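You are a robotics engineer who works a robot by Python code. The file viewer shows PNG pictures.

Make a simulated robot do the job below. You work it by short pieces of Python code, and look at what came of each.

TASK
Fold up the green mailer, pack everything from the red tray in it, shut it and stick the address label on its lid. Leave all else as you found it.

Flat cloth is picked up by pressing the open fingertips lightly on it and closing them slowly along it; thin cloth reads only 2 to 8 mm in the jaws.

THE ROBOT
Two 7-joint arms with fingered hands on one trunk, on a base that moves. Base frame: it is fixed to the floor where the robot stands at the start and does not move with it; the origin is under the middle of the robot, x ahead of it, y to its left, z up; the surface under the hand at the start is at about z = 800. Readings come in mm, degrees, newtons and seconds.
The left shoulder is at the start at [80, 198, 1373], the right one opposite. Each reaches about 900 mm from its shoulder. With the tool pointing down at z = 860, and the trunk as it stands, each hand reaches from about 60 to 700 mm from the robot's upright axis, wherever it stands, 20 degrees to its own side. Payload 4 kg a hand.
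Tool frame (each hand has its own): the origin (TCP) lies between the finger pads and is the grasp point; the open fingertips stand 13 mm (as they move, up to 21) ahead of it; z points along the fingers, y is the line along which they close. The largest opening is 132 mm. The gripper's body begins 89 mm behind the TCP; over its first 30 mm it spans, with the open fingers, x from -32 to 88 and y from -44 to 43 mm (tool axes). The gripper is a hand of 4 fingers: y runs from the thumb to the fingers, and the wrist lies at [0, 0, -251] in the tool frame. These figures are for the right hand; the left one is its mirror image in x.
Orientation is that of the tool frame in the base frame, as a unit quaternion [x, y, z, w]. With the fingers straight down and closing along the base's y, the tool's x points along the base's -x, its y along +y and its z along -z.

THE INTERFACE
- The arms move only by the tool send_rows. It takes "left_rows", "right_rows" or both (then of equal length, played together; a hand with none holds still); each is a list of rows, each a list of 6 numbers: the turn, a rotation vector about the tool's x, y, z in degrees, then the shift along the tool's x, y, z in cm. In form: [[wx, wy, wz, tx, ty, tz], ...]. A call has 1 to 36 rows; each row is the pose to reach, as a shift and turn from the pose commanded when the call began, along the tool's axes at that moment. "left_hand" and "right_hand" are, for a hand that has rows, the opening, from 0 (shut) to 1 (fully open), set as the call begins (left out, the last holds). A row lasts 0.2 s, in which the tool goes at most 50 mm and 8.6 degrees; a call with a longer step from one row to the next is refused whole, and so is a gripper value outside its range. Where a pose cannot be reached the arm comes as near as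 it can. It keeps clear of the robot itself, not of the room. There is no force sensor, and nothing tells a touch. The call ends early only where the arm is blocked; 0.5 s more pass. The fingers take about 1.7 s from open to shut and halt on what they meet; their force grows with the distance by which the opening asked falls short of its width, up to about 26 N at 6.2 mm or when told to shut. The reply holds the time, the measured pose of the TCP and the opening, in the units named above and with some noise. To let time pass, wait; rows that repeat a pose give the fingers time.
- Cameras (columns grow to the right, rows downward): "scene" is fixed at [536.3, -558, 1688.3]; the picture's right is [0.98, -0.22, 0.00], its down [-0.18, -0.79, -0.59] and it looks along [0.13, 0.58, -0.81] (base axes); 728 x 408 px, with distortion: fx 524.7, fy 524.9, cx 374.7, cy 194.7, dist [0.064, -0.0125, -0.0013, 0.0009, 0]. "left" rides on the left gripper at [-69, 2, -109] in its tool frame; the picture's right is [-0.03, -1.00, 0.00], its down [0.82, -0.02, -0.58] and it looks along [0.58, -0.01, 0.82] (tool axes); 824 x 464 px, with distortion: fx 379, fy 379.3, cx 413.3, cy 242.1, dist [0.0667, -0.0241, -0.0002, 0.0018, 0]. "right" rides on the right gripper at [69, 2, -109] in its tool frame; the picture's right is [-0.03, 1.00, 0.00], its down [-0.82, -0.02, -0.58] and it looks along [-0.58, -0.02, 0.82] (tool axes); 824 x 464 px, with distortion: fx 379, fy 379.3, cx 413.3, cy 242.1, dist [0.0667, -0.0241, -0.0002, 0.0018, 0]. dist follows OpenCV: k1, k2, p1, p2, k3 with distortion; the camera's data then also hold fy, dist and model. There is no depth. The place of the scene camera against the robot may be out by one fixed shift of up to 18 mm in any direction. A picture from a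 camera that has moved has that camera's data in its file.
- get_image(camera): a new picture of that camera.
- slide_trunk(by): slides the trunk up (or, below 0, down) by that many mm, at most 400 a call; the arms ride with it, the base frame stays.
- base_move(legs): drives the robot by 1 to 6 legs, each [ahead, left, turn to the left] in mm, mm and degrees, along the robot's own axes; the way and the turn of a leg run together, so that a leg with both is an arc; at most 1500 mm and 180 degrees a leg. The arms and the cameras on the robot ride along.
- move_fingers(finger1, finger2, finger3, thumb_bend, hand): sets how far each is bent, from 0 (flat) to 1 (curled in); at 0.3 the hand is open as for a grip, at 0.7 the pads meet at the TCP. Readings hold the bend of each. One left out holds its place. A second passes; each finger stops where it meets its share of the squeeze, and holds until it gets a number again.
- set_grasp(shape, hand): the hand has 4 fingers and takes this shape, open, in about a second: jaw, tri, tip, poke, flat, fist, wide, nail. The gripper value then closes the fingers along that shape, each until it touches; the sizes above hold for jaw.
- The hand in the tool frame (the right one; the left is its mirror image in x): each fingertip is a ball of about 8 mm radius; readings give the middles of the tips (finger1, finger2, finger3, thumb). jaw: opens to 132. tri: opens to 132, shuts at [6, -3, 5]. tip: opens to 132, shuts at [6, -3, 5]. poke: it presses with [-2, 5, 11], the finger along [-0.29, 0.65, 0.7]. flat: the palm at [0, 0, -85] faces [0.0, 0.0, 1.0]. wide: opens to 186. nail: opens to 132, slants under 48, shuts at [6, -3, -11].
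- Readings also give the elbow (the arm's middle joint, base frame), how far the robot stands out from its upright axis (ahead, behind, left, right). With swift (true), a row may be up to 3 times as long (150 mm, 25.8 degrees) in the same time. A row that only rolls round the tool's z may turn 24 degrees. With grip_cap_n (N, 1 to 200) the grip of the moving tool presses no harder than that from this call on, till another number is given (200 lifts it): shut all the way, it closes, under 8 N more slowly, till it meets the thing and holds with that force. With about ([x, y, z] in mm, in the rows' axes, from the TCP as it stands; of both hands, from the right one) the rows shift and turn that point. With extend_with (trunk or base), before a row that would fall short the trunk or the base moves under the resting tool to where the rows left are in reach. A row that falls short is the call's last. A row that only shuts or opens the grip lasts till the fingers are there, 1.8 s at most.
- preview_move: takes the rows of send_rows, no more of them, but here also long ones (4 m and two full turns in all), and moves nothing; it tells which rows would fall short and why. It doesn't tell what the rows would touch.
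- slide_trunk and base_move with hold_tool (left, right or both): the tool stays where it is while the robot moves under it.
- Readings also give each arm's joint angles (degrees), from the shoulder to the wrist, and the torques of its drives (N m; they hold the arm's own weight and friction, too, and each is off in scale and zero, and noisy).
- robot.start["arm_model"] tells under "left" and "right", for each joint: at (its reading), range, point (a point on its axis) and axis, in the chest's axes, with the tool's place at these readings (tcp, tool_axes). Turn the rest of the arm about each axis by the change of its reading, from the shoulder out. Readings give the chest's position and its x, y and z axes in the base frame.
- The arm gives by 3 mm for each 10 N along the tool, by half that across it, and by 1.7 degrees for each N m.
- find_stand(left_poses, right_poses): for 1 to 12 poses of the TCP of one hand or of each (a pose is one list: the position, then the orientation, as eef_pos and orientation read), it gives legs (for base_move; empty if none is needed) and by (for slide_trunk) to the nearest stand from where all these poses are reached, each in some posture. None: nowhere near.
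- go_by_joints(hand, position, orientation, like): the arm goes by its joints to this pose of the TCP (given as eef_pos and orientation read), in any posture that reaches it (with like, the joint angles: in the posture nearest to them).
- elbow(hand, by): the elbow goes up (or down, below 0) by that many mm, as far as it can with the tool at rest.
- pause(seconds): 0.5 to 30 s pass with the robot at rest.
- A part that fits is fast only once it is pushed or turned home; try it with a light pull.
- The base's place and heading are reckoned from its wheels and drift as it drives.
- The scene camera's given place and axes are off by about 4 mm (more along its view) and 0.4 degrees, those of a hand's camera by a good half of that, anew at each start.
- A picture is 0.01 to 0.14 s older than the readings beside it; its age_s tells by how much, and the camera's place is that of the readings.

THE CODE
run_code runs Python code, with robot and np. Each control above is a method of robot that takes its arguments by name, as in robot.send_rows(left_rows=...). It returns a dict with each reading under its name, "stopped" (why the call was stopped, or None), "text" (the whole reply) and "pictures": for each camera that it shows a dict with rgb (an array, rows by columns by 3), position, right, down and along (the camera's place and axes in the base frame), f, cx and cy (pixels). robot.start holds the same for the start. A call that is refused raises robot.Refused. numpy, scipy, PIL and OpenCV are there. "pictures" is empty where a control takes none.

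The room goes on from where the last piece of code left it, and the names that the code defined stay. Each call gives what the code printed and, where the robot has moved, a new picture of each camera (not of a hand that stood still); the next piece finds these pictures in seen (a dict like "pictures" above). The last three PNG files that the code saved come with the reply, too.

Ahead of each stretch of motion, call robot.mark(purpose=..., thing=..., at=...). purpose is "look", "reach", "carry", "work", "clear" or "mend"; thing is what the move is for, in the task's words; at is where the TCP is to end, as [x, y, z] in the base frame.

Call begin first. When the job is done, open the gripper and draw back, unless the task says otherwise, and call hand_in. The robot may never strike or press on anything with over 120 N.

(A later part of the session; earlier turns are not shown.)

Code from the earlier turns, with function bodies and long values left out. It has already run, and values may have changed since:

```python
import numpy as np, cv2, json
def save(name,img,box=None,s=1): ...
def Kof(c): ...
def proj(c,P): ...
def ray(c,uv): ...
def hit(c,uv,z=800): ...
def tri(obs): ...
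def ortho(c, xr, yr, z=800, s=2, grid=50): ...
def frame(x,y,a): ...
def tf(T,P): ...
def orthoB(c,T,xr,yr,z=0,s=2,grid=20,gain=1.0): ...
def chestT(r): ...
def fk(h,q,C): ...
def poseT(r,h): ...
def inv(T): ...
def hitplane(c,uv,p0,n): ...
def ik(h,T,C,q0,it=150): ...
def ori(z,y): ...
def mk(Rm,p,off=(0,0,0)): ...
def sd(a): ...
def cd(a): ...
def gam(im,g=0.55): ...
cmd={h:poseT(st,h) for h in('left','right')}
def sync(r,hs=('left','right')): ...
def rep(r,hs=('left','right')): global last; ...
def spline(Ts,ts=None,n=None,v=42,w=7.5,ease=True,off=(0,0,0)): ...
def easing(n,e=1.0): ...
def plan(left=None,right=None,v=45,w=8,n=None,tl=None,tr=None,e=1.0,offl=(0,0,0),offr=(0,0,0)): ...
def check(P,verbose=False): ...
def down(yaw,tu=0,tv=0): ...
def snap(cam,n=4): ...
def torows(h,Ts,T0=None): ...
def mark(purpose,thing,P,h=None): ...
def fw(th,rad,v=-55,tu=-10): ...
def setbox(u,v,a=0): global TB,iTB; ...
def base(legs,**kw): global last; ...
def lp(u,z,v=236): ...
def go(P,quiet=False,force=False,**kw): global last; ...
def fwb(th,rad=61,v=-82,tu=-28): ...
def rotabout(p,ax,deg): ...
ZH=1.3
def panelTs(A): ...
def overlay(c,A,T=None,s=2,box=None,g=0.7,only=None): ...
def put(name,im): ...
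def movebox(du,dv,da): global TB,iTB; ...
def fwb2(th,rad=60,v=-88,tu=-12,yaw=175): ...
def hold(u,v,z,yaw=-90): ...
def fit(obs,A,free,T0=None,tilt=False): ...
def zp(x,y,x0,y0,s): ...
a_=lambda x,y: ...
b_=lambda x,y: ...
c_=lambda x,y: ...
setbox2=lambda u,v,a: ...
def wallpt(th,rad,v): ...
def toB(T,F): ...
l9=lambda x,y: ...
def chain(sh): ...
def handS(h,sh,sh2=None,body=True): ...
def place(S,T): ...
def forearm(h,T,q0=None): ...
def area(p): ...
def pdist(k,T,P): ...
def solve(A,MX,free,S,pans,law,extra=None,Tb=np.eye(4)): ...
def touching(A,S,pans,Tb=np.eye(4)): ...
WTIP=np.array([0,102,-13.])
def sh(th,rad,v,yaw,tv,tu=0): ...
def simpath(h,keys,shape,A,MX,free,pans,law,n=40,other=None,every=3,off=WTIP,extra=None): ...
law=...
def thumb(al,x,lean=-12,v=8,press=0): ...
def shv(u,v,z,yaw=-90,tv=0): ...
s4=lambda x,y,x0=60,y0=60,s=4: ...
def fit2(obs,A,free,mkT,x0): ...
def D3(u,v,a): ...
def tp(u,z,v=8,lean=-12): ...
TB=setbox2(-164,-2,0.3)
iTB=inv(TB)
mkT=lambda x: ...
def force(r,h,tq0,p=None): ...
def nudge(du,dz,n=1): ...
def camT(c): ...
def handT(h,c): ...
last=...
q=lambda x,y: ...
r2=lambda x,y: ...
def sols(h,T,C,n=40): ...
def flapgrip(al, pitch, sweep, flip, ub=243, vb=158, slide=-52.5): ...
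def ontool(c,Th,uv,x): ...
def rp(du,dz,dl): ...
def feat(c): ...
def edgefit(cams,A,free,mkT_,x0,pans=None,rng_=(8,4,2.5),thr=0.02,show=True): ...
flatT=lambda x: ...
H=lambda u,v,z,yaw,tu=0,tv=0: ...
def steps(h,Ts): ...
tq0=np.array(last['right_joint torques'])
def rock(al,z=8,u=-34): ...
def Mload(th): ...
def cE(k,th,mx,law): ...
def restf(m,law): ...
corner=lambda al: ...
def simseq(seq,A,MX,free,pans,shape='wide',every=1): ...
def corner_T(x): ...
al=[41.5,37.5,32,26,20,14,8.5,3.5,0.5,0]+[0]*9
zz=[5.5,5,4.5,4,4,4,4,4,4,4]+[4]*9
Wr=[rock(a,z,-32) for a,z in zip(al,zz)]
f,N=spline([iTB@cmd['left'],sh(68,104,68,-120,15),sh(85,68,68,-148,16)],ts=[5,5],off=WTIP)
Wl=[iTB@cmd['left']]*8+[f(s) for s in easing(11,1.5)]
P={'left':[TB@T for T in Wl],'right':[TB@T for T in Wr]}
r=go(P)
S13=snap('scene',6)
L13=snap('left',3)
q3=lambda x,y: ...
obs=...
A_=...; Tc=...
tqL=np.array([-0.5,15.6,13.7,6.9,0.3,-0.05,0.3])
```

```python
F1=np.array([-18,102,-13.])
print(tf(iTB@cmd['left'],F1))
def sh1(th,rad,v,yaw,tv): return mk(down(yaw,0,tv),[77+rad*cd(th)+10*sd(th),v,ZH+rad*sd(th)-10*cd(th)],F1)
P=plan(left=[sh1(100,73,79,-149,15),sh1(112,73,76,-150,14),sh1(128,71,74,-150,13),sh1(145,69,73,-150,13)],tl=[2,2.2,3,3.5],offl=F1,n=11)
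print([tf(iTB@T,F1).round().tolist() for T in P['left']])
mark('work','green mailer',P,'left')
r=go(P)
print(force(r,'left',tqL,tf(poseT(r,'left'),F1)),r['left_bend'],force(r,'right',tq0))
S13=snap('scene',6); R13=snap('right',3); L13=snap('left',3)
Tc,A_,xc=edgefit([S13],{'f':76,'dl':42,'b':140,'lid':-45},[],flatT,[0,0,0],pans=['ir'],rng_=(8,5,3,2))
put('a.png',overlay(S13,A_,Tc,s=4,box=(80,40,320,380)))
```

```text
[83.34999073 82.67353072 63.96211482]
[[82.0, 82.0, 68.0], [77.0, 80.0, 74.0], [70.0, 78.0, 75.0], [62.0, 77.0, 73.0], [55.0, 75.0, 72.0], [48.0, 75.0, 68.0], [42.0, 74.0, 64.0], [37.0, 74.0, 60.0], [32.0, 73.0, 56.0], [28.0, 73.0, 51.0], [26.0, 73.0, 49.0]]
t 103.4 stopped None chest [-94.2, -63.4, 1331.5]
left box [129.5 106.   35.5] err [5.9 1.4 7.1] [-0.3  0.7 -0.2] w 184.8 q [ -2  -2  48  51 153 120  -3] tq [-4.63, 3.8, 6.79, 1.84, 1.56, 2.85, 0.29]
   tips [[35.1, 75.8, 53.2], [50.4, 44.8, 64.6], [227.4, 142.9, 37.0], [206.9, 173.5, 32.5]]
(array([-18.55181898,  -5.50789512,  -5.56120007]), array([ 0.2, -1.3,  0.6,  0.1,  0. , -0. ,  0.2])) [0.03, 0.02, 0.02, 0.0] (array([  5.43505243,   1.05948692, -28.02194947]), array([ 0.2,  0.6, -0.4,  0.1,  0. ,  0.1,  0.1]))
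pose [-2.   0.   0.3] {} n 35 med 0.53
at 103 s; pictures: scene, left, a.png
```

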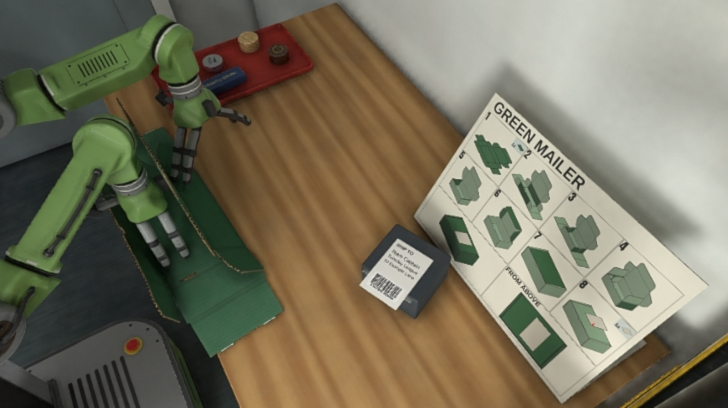

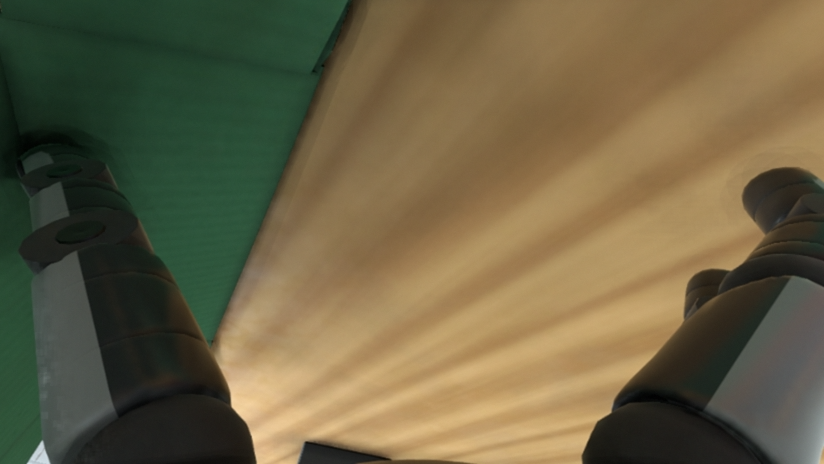

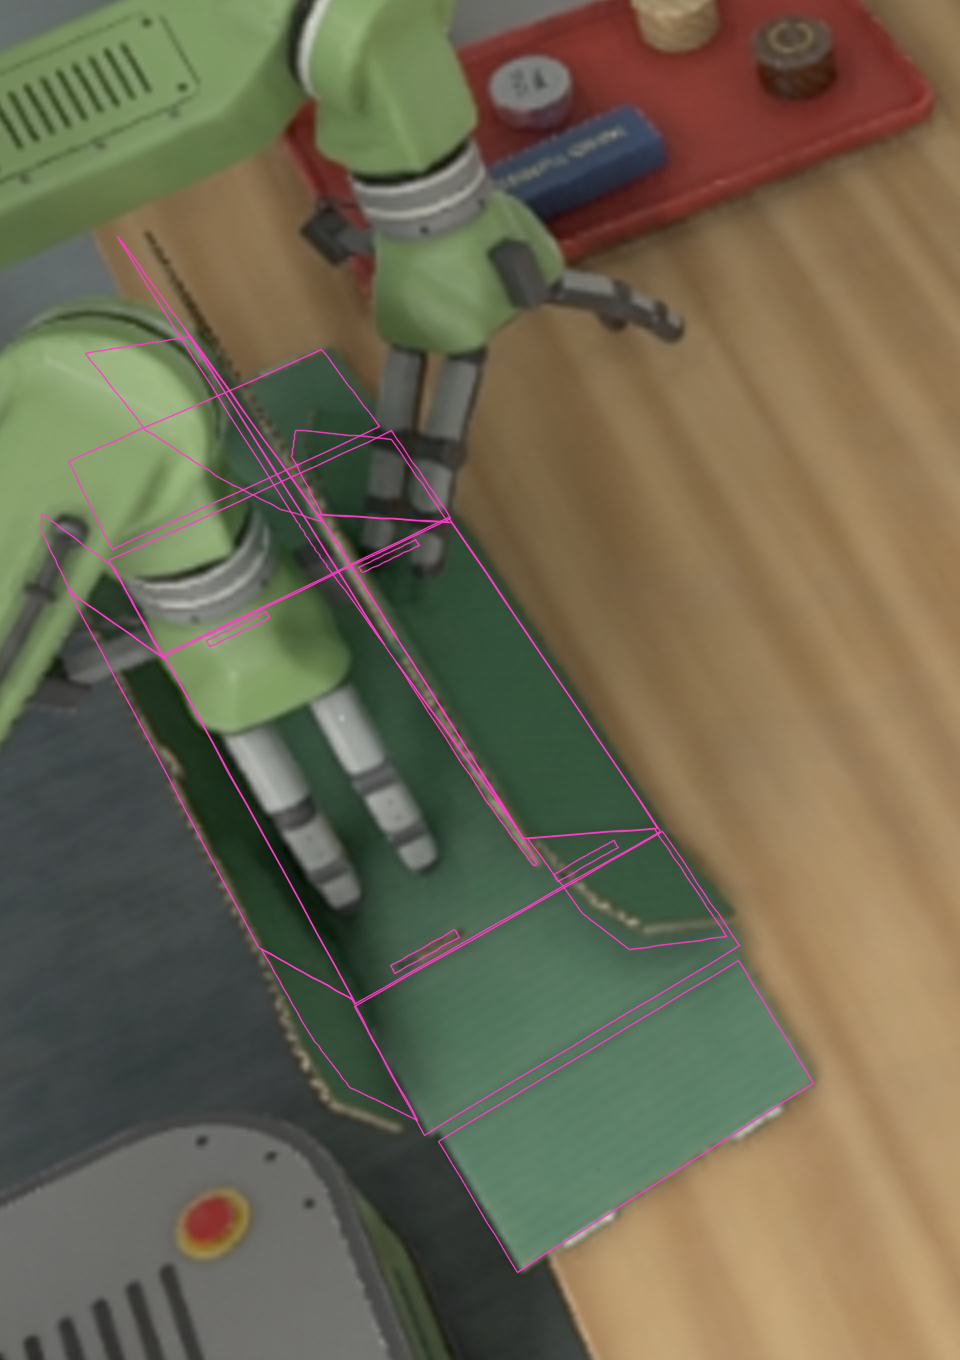

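```python
f1=lambda u,v,z,yaw,tv: mk(down(yaw,0,tv),[u,v,z],F1)
P=plan(left=[sh1(122,67,76,-148,12),sh1(97,60,100,-138,8),f1(104,142,50,-128,1),f1(124,172,44,-120,-4)],tl=[2.2,2.3,2.5,2.2],offl=F1,n=9)
print([tf(iTB@T,F1).round().tolist() for T in P['left']])
mark('reach','green mailer',P,'left')
r=go(P)
S13=snap('scene',6); R13=snap('right',3); L13=snap('left',3)
print(force(r,'right',tq0))
```

```text
[[31.0, 72.0, 54.0], [44.0, 74.0, 62.0], [58.0, 80.0, 63.0], [74.0, 93.0, 63.0], [86.0, 111.0, 60.0], [98.0, 132.0, 53.0], [109.0, 150.0, 48.0], [120.0, 166.0, 45.0], [124.0, 172.0, 44.0]]
t 105.7 stopped None chest [-94.3, -66.2, 1332.5]
left box [190.  251.4  42.1] err [-0.6 -0.6  5.5] [-1.1  0.7  1.4] w 185.0 q [  7  16  40  39 138 117  18] tq [-0.56, 10.64, 9.92, 4.63, -0.96, -0.85, -0.11]
   tips [[120.3, 159.8, 61.9], [156.9, 153.0, 50.7], [255.1, 332.0, 56.6], [222.0, 349.4, 60.9]]
(array([  3.94427079,   0.50924412, -27.65808486]), array([ 0.2,  0.6, -0.6,  0.2,  0. ,  0. ,  0. ]))
at 106 s; pictures: scene, left
```

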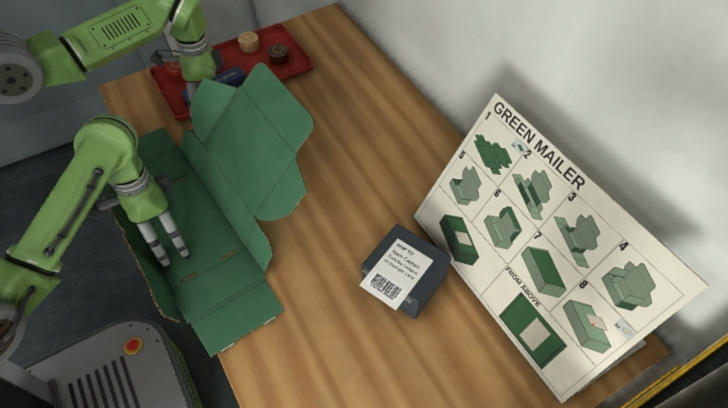

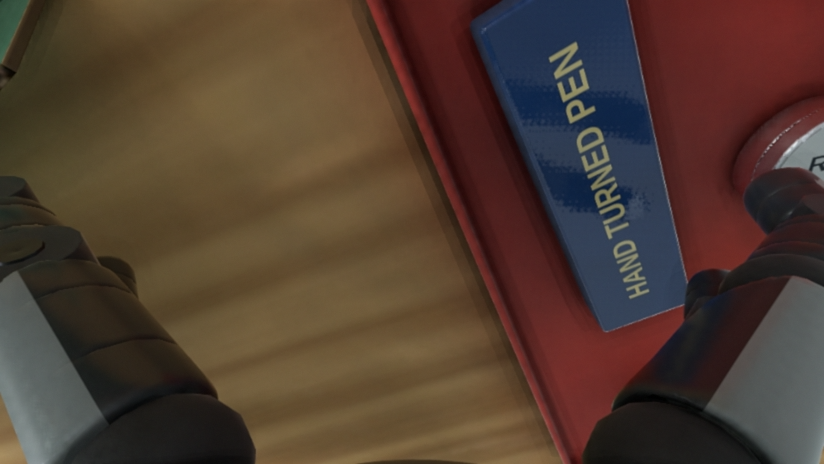

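```python
print(force(last,'left',tqL,tf(poseT(last,'left'),F1)),last['left_bend'],last['left_fingertips'])
A={'f':76,'efl':-12,'efr':-12,'dl':42,'b':62,'lid':-15,'ebr':-8,'ebl':0}
Tc,A_,xc=edgefit([S13],A,['b','lid','dl','ebr'],flatT,[-2,0,0.3],pans=['tuck','dr','dl','ebr','ir','il'],rng_=(14,8,5,3,2))
put('a.png',overlay(S13,A_,Tc,s=4,box=(100,30,340,380)))
put('b.png',cv2.resize(gam(S13['rgb'],0.6)[50:190,150:280],None,fx=8,fy=8,interpolation=cv2.INTER_CUBIC))
put('c.png',overlay(L13,A_,Tc,s=2))
```

```text
(array([-2.12749117,  1.78921938, -8.52385144]), array([-0.8, -0.2,  0.2,  0.3, -0.3, -0. , -0.2])) [0.0, 0.02, 0.02, 0.0] [[-18.1, 113.0, -23.5], [17.7, 101.8, -13.2], [18.1, -102.4, -11.2], [-19.5, -102.0, -14.2]]
pose [ 0.4 -0.2 -0.2] {'b': 60.7, 'lid': -16.6, 'dl': 50.6, 'ebr': -1.2} n 138 med 0.31
at 106 s; pictures: a.png, b.png, c.png
```

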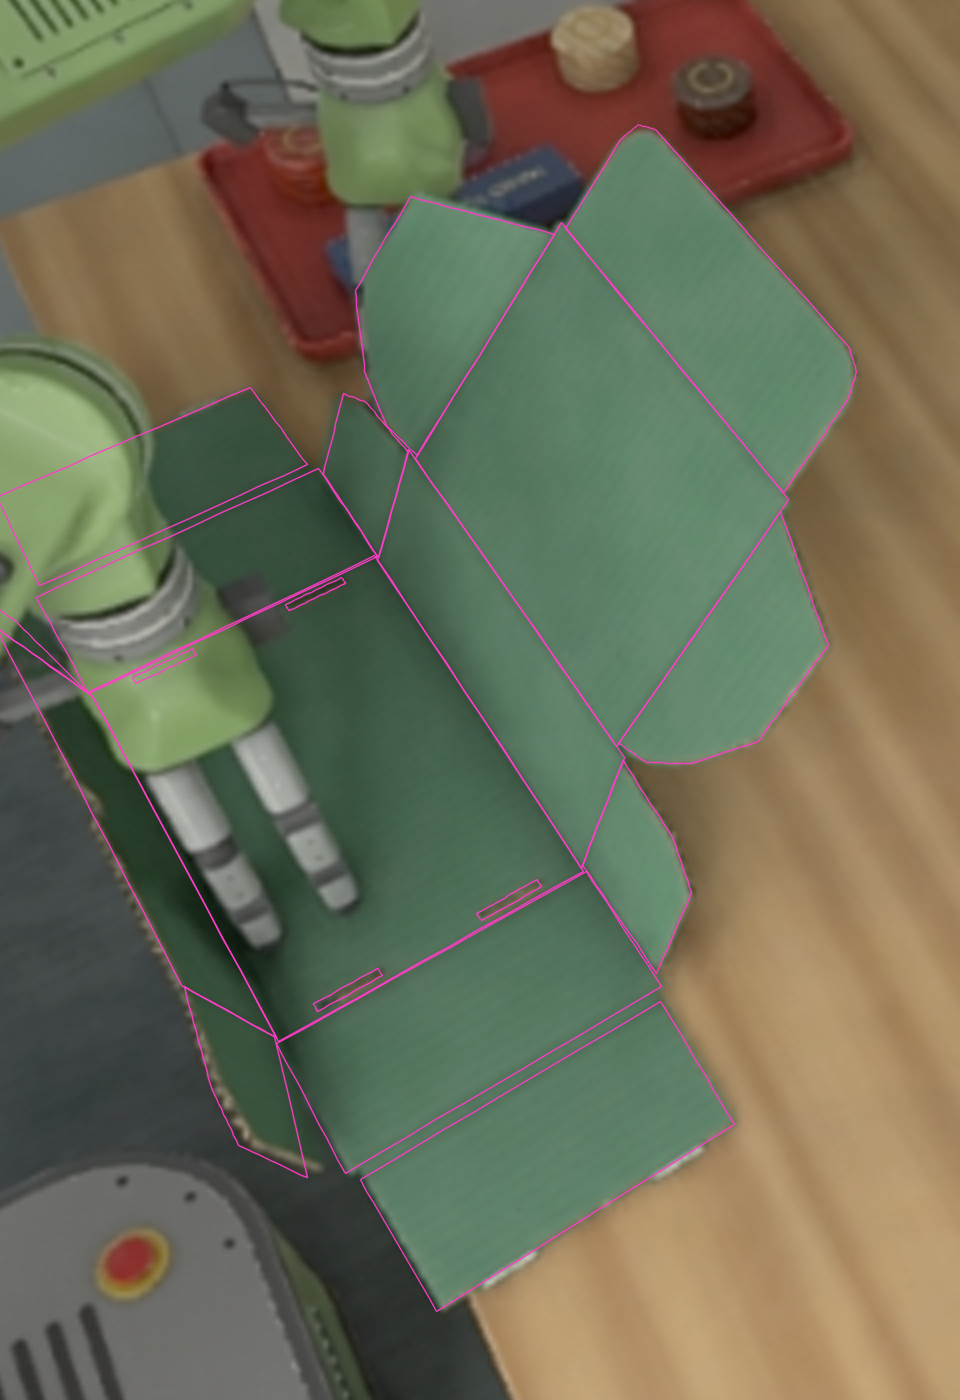

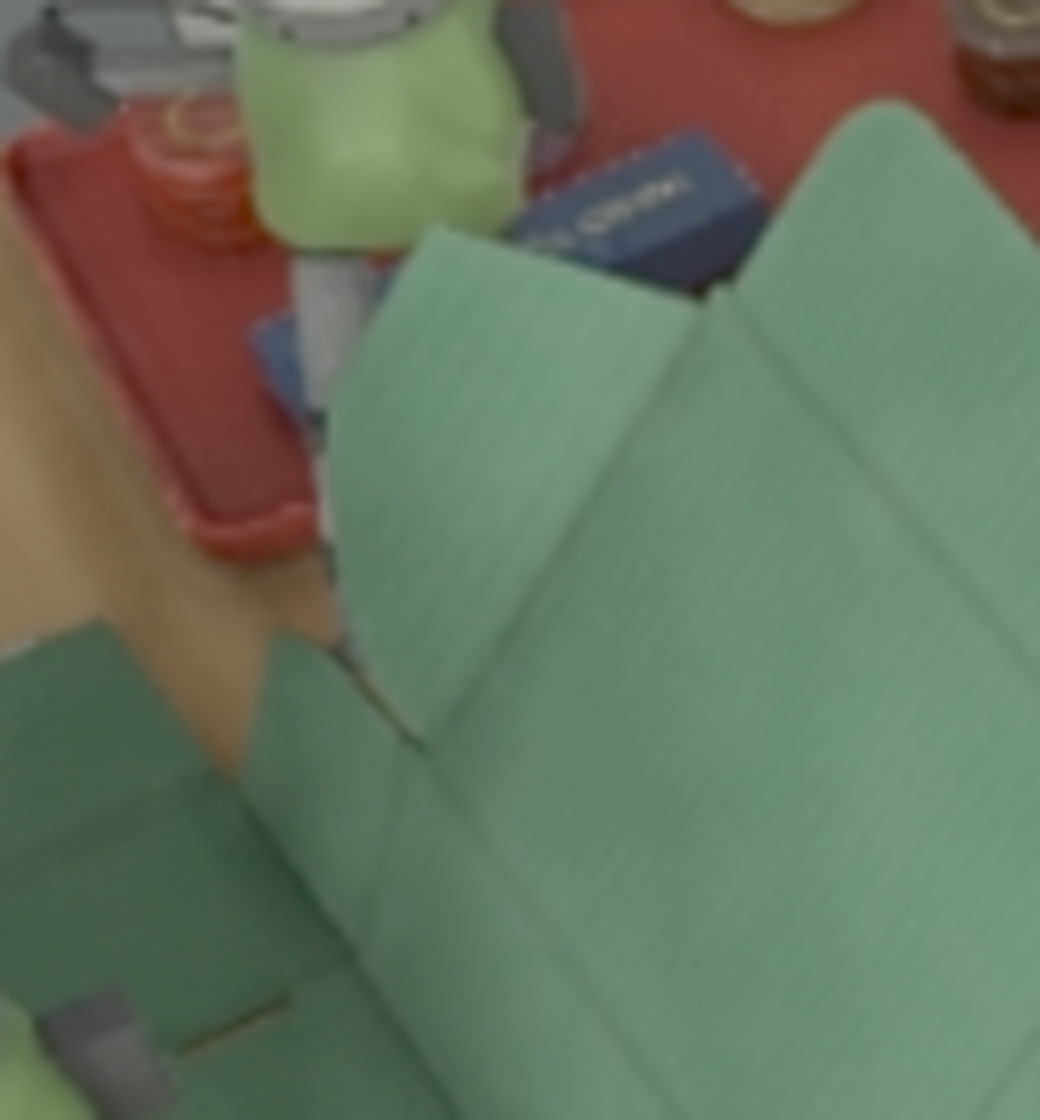

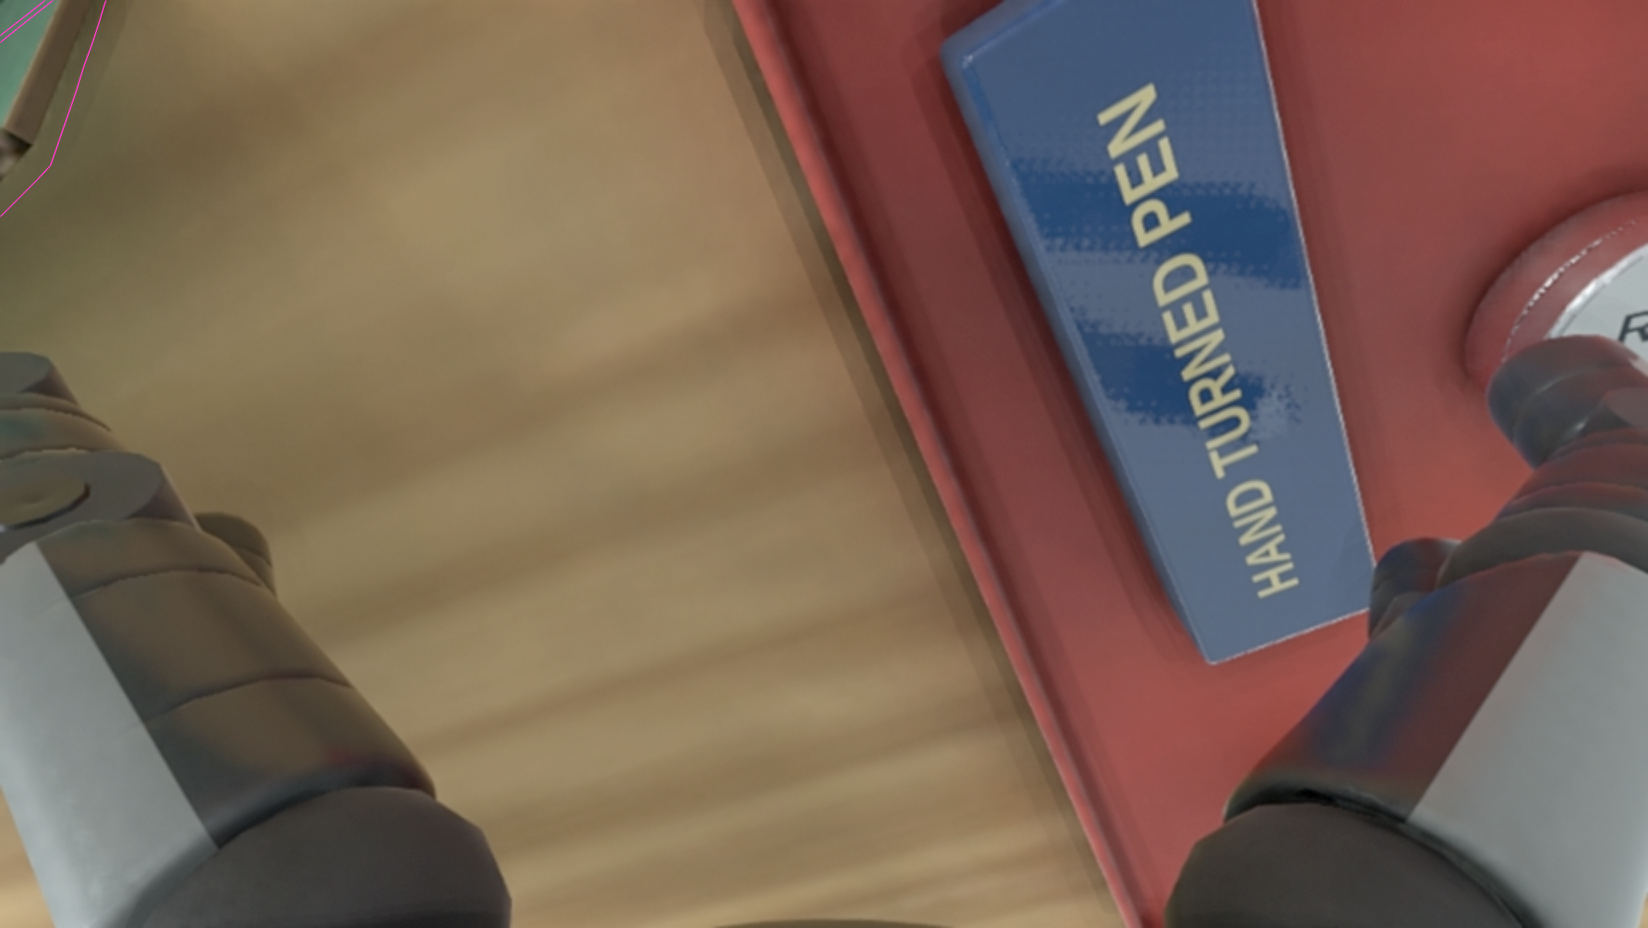

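```python
print(last['right_shape'],last['left_shape'])
# stronger solver: smaller steps
def simkeys(h,keys,shapes,A,MX,free,pans,n=30,other=None,off=(0,0,0),every=2,ts=None):
    f,N=spline(keys,ts,off=off,v=20,w=8); q=None
    for i,s in enumerate(np.linspace(0,1,n+1)):
        T=f(s); shp=shapes(s) if callable(shapes) else shapes
        Sh=place(handS(h,shp),T); fa,q,e=forearm(h,T,q); S=np.vstack([Sh,fa]+([other] if other is not None else []))
        A,MX=solve(A,MX,free,S,pans,law)
        if i%every==0 or i==n:
            cl=(np.linalg.norm(np.vstack([Sh,fa])[:,None,:3]-other[None,:,:3],axis=-1)-np.vstack([Sh,fa])[:,None,3]-other[None,:,3]).min() if other is not None else 0
            print(i,tf(T,off).round(),{k:int(round(A[k])) for k in free},touching(A,S,pans),'ik %.0f'%e,'q5 %.0f'%q[4],'zmin %.0f'%(Sh[:,2]-Sh[:,3]).min(),'gap %.0f'%cl)
    return A,MX
Th_=iTB@poseT(last,'right'); other=np.vstack([place(handS('right','open'),Th_),forearm('right',Th_)[0]])
keysE=[shv(140,172,38,-112,-5),shv(113,166,34,-102,-5),shv(80,160,43,-92,-3),shv(50,143,51,-88,0),shv(40,124,53,-86,2),shv(48,96,54,-84,4),shv(64,78,46,-84,5)]
As,MX=simkeys('left',keysE,'wide',{'b':61,'lid':-15,'dl':45,'f':76},{'b':138},['b','ebl'],['b','lid','tuck','dl','dr','ebl','ebr'],n=50,other=other,off=WTIP,every=3)
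```

```text
nail wide
0 [140. 172.  38.] {'b': 60, 'ebl': 0}  ik 0 q5 137 zmin 29 gap 121
3 [130. 170.  35.] {'b': 61, 'ebl': 0} ebl:23(0.1N) ik 0 q5 136 zmin 27 gap 121
6 [120. 167.  34.] {'b': 67, 'ebl': 4} ebl:22(0.3N) ik 0 q5 135 zmin 26 gap 122
9 [110. 165.  34.] {'b': 72, 'ebl': 9} ebl:21(0.6N) ik 0 q5 134 zmin 26 gap 122
12 [100. 164.  36.] {'b': 76, 'ebl': 16} ebl:23(0.9N) ik 0 q5 133 zmin 28 gap 112
15 [ 90. 162.  40.] {'b': 75, 'ebl': 29} ebl:27(1.2N) ik 0 q5 133 zmin 32 gap 104
18 [ 80. 160.  43.] {'b': 72, 'ebl': 43} ebl:27(1.2N) ik 0 q5 133 zmin 35 gap 95
21 [ 70. 156.  46.] {'b': 68, 'ebl': 55} ebl:27(1.1N) ik 0 q5 133 zmin 38 gap 87
24 [ 61. 152.  48.] {'b': 64, 'ebl': 65} ebl:27(1.0N) ik 0 q5 133 zmin 40 gap 77
27 [ 53. 146.  50.] {'b': 62, 'ebl': 73} ebl:27(1.0N) ik 0 q5 133 zmin 42 gap 68
30 [ 46. 138.  52.] {'b': 61, 'ebl': 81} ebl:27(0.9N) ik 0 q5 134 zmin 42 gap 59
33 [ 41. 128.  53.] {'b': 60, 'ebl': 89} ebl:27(0.9N) ik 0 q5 135 zmin 39 gap 49
36 [ 40. 118.  53.] {'b': 57, 'ebl': 99} ebl:13(1.5N) ik 0 q5 136 zmin 37 gap 41
39 [ 43. 108.  54.] {'b': 53, 'ebl': 112} ebl:13(1.5N) ik 0 q5 137 zmin 34 gap 35
42 [47. 98. 54.] {'b': 50, 'ebl': 123} ebl:13(1.5N) ik 0 q5 137 zmin 32 gap 32
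45 [52. 90. 53.] {'b': 48, 'ebl': 134} ebl:13(1.5N) ik 0 q5 138 zmin 29 gap 32
48 [59. 82. 49.] {'b': 45, 'ebl': 145} ebl:13(1.5N) ik 0 q5 139 zmin 24 gap 36
50 [64. 78. 46.] {'b': 43, 'ebl': 153} ebl:13(1.5N) ik 0 q5 140 zmin 20 gap 40
at 106 s; pictures: none, as the robot has not moved
```

```python
keysE=[shv(146,168,61,-119,-4),shv(152,170,50,-116,-5),shv(138,170,32,-110,-6),shv(110,166,28,-101,-6),shv(76,160,35,-92,-3),shv(45,144,44,-88,0),shv(34,124,46,-86,1),shv(42,96,47,-84,3),shv(56,78,41,-84,4)]
As,MX=simkeys('left',keysE[2:],'wide',{'b':61,'lid':-15,'dl':45,'f':76},{'b':138},['b','ebl'],['b','lid','tuck','dl','dr','ebl','ebr'],n=42,other=other,off=WTIP,every=6)
print(tf(iTB@cmd['left'],WTIP))
P=plan(left=keysE,tl=[1.6,1,1.2,1.6,2,2,1.4,1.8,1.6],offl=WTIP,n=15)
print(steps('left',P['left']),[tf(iTB@T,WTIP).round().tolist() for T in P['left']])
mark('work','green mailer',P,'left')
r=go(P)
print(force(r,'left',tqL,tf(poseT(r,'left'),F1)),r['left_fingertips'])
S13=snap('scene',6); R13=snap('right',3); L13=snap('left',3)
put('b.png',cv2.resize(gam(S13['rgb'],0.6)[60:240,120:300],None,fx=6,fy=6,interpolation=cv2.INTER_CUBIC))
```

```text
0 [138. 170.  32.] {'b': 60, 'ebl': 0}  ik 0 q5 136 zmin 23 gap 118
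6 [113. 167.  28.] {'b': 70, 'ebl': 7} ebl:21(0.4N) ik 0 q5 134 zmin 20 gap 120
12 [ 89. 163.  32.] {'b': 72, 'ebl': 29} ebl:27(1.1N) ik 0 q5 133 zmin 23 gap 103
18 [ 65. 156.  38.] {'b': 64, 'ebl': 57} ebl:27(1.1N) ik 0 q5 134 zmin 30 gap 83
24 [ 45. 144.  44.] {'b': 61, 'ebl': 76} ebl:27(0.9N) ik 0 q5 134 zmin 36 gap 61
30 [ 34. 122.  46.] {'b': 59, 'ebl': 95} ebl:13(1.3N) ik 0 q5 135 zmin 34 gap 38
36 [41. 97. 47.] {'b': 52, 'ebl': 125} ebl:13(1.5N) ik 0 q5 137 zmin 29 gap 25
42 [56. 78. 41.] {'b': 47, 'ebl': 153} ebl:13(1.5N) ik 0 q5 139 zmin 19 gap 32
[139.58845727 163.02192355  43.37219174]
(np.float64(28.519562844571723), np.float64(5.742921545517847)) [[141.0, 165.0, 52.0], [145.0, 168.0, 61.0], [152.0, 170.0, 52.0], [142.0, 170.0, 35.0], [126.0, 169.0, 29.0], [107.0, 166.0, 28.0], [89.0, 163.0, 31.0], [72.0, 159.0, 36.0], [55.0, 152.0, 41.0], [43.0, 140.0, 45.0], [35.0, 125.0, 46.0], [35.0, 109.0, 47.0], [43.0, 94.0, 47.0], [52.0, 82.0, 43.0], [56.0, 78.0, 41.0]]
t 109.2 stopped None chest [-95.5, -65.8, 1332.4]
left box [ 45.  175.9  22.9] err [-0.4 -2.4  1.9] [ 0.  -0.2  0.4] w 184.5 q [  2 -21  51  71 140 126  55] tq [-0.65, 7.96, 12.32, 7.06, 0.31, -0.03, 0.33]
   tips [[37.9, 76.2, 38.0], [73.7, 79.1, 42.3], [51.5, 280.2, 26.9], [15.3, 274.6, 29.9]]
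(array([-6.08311691,  1.82454725,  0.05371957]), array([ 0. , -4.6,  0.6,  1.4,  0.2, -0.4,  0.7])) [[-18.2, 99.1, -8.2], [17.6, 100.5, -12.5], [18.1, -102.4, -11.2], [-18.5, -100.7, -13.9]]
at 109 s; pictures: scene, left, b.png
```

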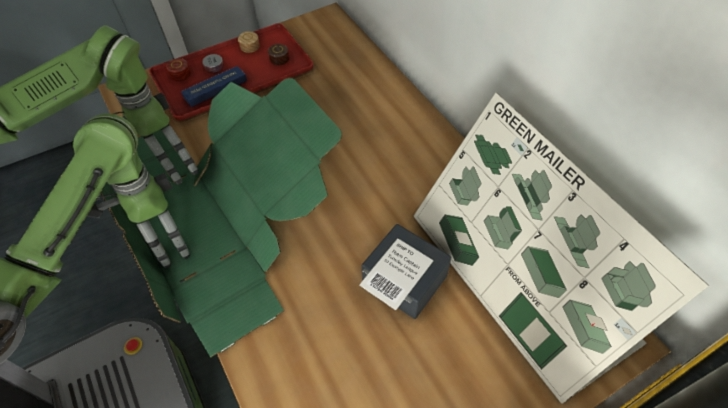

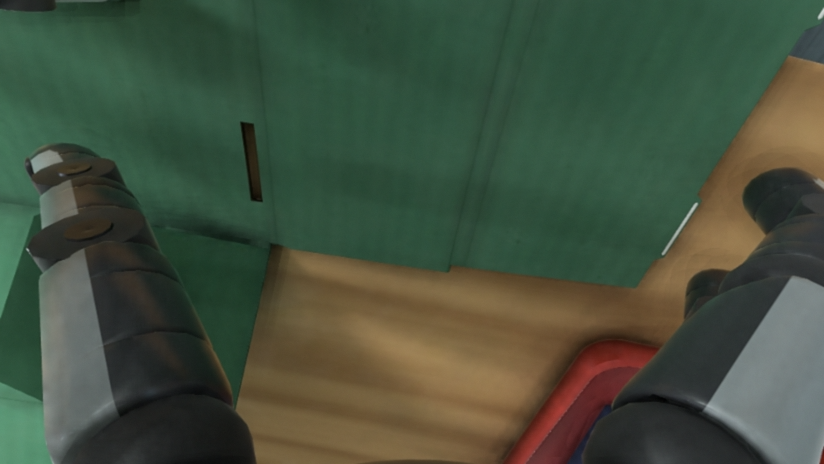

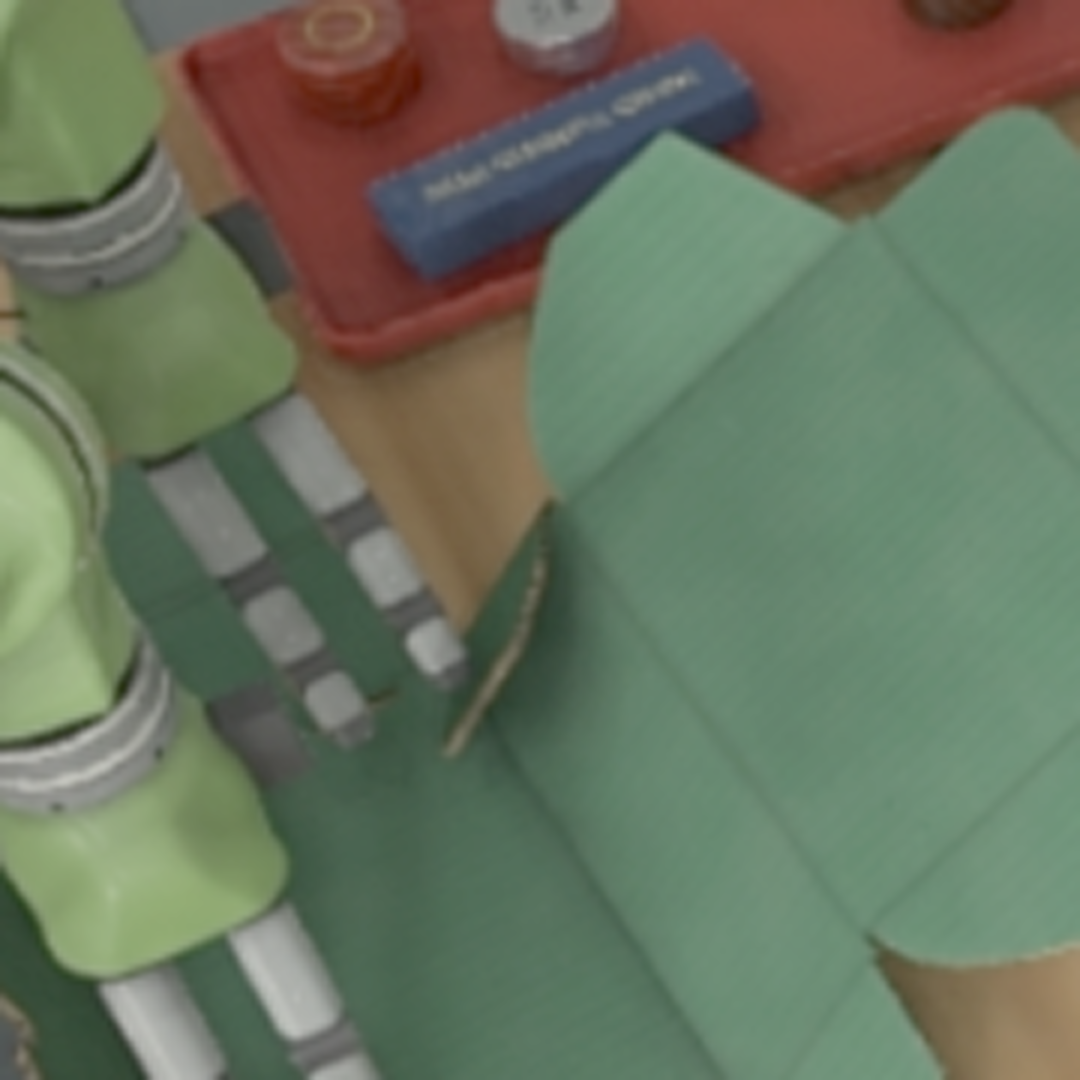

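```python
r=robot.set_grasp(shape='jaw',hand='right'); last=r
PIN=(0,0,5)
def fw(th,rad,v,yaw=180): return mk(down(yaw,th-90,0),[-77-rad*cd(th),v,ZH+rad*sd(th)],PIN)
Lk=[shv(40,100,47,-84,3),shv(28,135,50,-85,1),shv(0,190,52,-85,0),shv(-60,212,50,-83,0),shv(-118,204,42,-80,0),shv(-134,172,32,-80,0)]
fL,_=spline([iTB@cmd['left']]+Lk,[1.5,1.6,2,2.3,2,2],off=WTIP)
Wl=[fL(s) for s in easing(13)]
Rk=[H(-35,2,45,90),H(-45,-5,100,106),H(-75,-25,112,150,-3),fw(78,95,-35,176),fw(76,62,-35)]
fR,_=spline([iTB@cmd['right']]+Rk,[1.8,2.6,5.5,3.6,1.8])
Wr=[iTB@cmd['right']]*4+[fR(s) for s in easing(17)]
Wl+=[Wl[-1]]*(len(Wr)-len(Wl))
P={'left':[TB@T for T in Wl],'right':[TB@T for T in Wr]}
print(steps('left',P['left']),steps('right',P['right']))
for T in Wr[4:]: print(tf(T,[[18,74,5],[-18,74,5],[18,-74,5],[-18,-74,5]]).round().tolist())
mark('reach','green mailer',P,'right')
r=go(P)
S13=snap('scene',6); R13=snap('right',3); L13=snap('left',3)
A={'f':76,'efl':-10,'efr':-10,'dl':48,'b':58,'lid':-16,'ebr':0,'ebl':70}
Tc,A_,xc=edgefit([S13],A,['b','lid','dl'],flatT,[0,0,0],pans=['tuck','dr','dl','ebr','ir','il'],rng_=(14,8,5,3,2))
put('a.png',overlay(S13,A_,Tc,s=4,box=(100,30,360,380)))
put('b.png',overlay(R13,A_,Tc,s=1))
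put('c.png',overlay(L13,A_,Tc,s=1))
```

```text
(np.float64(33.01616583616567), np.float64(1.6429105069401557)) (np.float64(25.510211908725708), np.float64(8.583373329580857))
[[-49.0, 77.0, 8.0], [-13.0, 75.0, 8.0], [-57.0, -70.0, 8.0], [-21.0, -73.0, 8.0]]
[[-51.0, 77.0, 30.0], [-15.0, 76.0, 30.0], [-55.0, -71.0, 30.0], [-19.0, -72.0, 30.0]]
[[-57.0, 75.0, 53.0], [-21.0, 76.0, 53.0], [-51.0, -73.0, 53.0], [-15.0, -72.0, 53.0]]
[[-68.0, 69.0, 78.0], [-32.0, 75.0, 78.0], [-47.0, -77.0, 78.0], [-11.0, -72.0, 78.0]]
[[-81.0, 62.0, 94.0], [-46.0, 72.0, 94.0], [-43.0, -81.0, 94.0], [-8.0, -71.0, 94.0]]
[[-93.0, 54.0, 98.0], [-60.0, 68.0, 98.0], [-38.0, -83.0, 98.0], [-5.0, -70.0, 98.0]]
[[-106.0, 44.0, 101.0], [-75.0, 62.0, 101.0], [-33.0, -85.0, 102.0], [-2.0, -67.0, 102.0]]
[[-119.0, 33.0, 103.0], [-90.0, 55.0, 103.0], [-28.0, -85.0, 105.0], [0.0, -63.0, 105.0]]
[[-130.0, 20.0, 104.0], [-105.0, 46.0, 105.0], [-24.0, -83.0, 107.0], [1.0, -57.0, 108.0]]
[[-140.0, 7.0, 104.0], [-119.0, 36.0, 105.0], [-21.0, -80.0, 109.0], [0.0, -51.0, 110.0]]
[[-149.0, -6.0, 103.0], [-132.0, 26.0, 104.0], [-20.0, -77.0, 110.0], [-2.0, -45.0, 111.0]]
[[-158.0, -19.0, 99.0], [-146.0, 14.0, 100.0], [-21.0, -72.0, 111.0], [-8.0, -39.0, 112.0]]
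[[-166.0, -34.0, 91.0], [-158.0, 2.0, 93.0], [-23.0, -66.0, 112.0], [-15.0, -31.0, 113.0]]
[[-170.0, -44.0, 83.0], [-166.0, -9.0, 84.0], [-26.0, -61.0, 111.0], [-22.0, -25.0, 112.0]]
[[-169.0, -50.0, 73.0], [-168.0, -14.0, 74.0], [-25.0, -56.0, 106.0], [-24.0, -20.0, 106.0]]
[[-166.0, -52.0, 53.0], [-166.0, -16.0, 53.0], [-22.0, -54.0, 88.0], [-22.0, -18.0, 88.0]]
[[-164.0, -53.0, 44.0], [-164.0, -17.0, 44.0], [-20.0, -53.0, 79.0], [-20.0, -17.0, 79.0]]
Traceback (most recent call last):
  File "code76", line 16, in <module>
    r=go(P)
  File "code21", line 12, in go
    raise RuntimeError('NOT RUN: '+pv)
RuntimeError: NOT RUN: left hand would fall short: row 12, 13, 14, 15, 16, 17, 18, 19, 20, 21 (row 12: the arm would meet the robot's body; short by 21.0 mm and 0.0 degrees; no clear posture reaches the last pose from here; it does with the base 71.0 mm ahead and 71.0 to the left; it does with the tool turned by [13.0, 8.0, 0.0] degrees about the base axes; with extend_with the robot looks for a place from which the rows are in reach)
left fingertips at the last pose, as now bent (base frame): [[79.0, 177.0, 828.0], [110.0, 195.0, 831.0], [-1.0, 364.0, 833.0], [-31.0, 342.0, 835.0]]
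right fingertips at the last pose, as now bent (base frame): [[157.0, -32.0, 842.0], [143.0, 1.0, 841.0], [276.0, 57.0, 878.0], [291.0, 23.0, 879.0]]
at 110 s; pictures: scene
```

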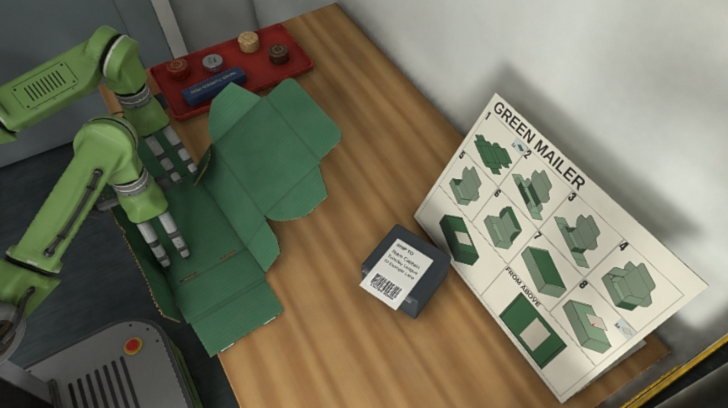

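```python
shu=lambda u,v,z,yaw,tv=0,tu=0: mk(down(yaw,tu,tv),[u,v,z],WTIP)
def pv(P): 
    n=len(next(iter(P.values()))); idx=list(range(n)) if n<=36 else [int(round(i)) for i in np.linspace(0,n-1,36)]
    return robot.preview_move(**{h+'_rows':torows(h,[Ts[i] for i in idx]) for h,Ts in P.items()})['text'].split('\n')[0]
for tu,tv,yaw in [(10,-4,-88),(14,-6,-90),(8,-8,-92)]:
    Lk=[shv(40,100,47,-84,3),shv(28,135,50,-85,1),shu(0,190,52,-85,tv/3,tu/3),shu(-60,212,50,-86,tv*0.7,tu*0.7),shu(-118,204,42,yaw,tv,tu),shu(-132,172,32,yaw,tv,tu)]
    fL,_=spline([iTB@cmd['left']]+Lk,[1.5,1.6,2,2.3,2,2],off=WTIP)
    Wl=[fL(s) for s in easing(13)]
    Wr=[iTB@cmd['right']]*4+[fR(s) for s in easing(18)]
    Wl+=[Wl[-1]]*(len(Wr)-len(Wl))
    P={'left':[TB@T for T in Wl],'right':[TB@T for T in Wr]}
    print(tu,tv,yaw,pv(P))
```

```text
10 -4 -88 every row is in reach
14 -6 -90 every row is in reach
8 -8 -92 every row is in reach
at 110 s; pictures: scene
```

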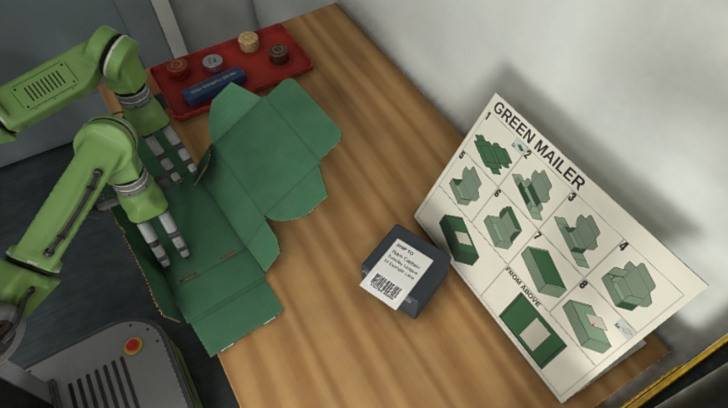

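```python
tu,tv,yaw=10,-4,-88
Lk=[shv(40,100,47,-84,3),shv(28,135,50,-85,1),shu(0,190,52,-85,tv/3,tu/3),shu(-60,212,50,-86,tv*0.7,tu*0.7),shu(-122,204,42,yaw,tv,tu),shu(-135,172,32,yaw,tv,tu)]
fL,_=spline([iTB@cmd['left']]+Lk,[1.5,1.6,2,2.3,2,2],off=WTIP)
Wl=[fL(s) for s in easing(16)]
Wr=[iTB@cmd['right']]*4+[fR(s) for s in easing(18)]
Wl+=[Wl[-1]]*(len(Wr)-len(Wl))
P={'left':[TB@T for T in Wl],'right':[TB@T for T in Wr]}
print(steps('left',P['left']),steps('right',P['right']))
mark('reach','green mailer',P,'right')
r=go(P)
S13=snap('scene',6); R13=snap('right',3); L13=snap('left',3)
A={'f':76,'efl':-10,'efr':-10,'dl':48,'b':58,'lid':-16,'ebr':0,'ebl':70}
Tc,A_,xc=edgefit([S13],A,['b','lid','dl'],flatT,[0,0,0],pans=['tuck','dr','dl','ebr','ir','il'],rng_=(14,8,5,3,2))
put('a.png',overlay(S13,A_,Tc,s=4,box=(100,30,360,380)))
put('b.png',overlay(R13,A_,Tc,s=1))
put('c.png',overlay(L13,A_,Tc,s=1))
```

```text
(np.float64(26.452035544652293), np.float64(1.835218387125369)) (np.float64(24.205641556361027), np.float64(7.978299291661055))
t 116.3 stopped None chest [-93.9, -65.9, 1326.8]
left box [-140.2  269.8   28.2] err [-0.  -4.8  1.3] [0.2 0.2 0.3] w 184.7 q [ 16 -42  41 106 112 149  17] tq [-0.76, 1.69, 8.75, 6.52, -0.08, -0.16, 0.29]
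   tips [[-153.3, 169.6, 31.5], [-116.9, 166.6, 29.9], [-123.8, 371.8, 44.2], [-159.2, 368.2, 53.1]]
right box [-94.3 -35.1  65.3] err [-1.1 -0.1 -1. ] [-0.4 -0.   0.1] w 131.6 q [-43 -46  55  99 130 120  -3] tq [0.5, 1.05, 9.06, 5.97, -0.18, -0.25, -0.02]
   tips [[-164.4, -53.1, 43.0], [-164.5, -17.3, 42.4], [-21.4, -17.0, 78.6], [-21.1, -53.8, 78.5]]
pose [ 0.4 -0.6 -0.2] {'b': 43.3, 'lid': -16.5, 'dl': 44.0} n 155 med 0.39
at 116 s; pictures: scene, right, left, a.png, b.png, c.png
```

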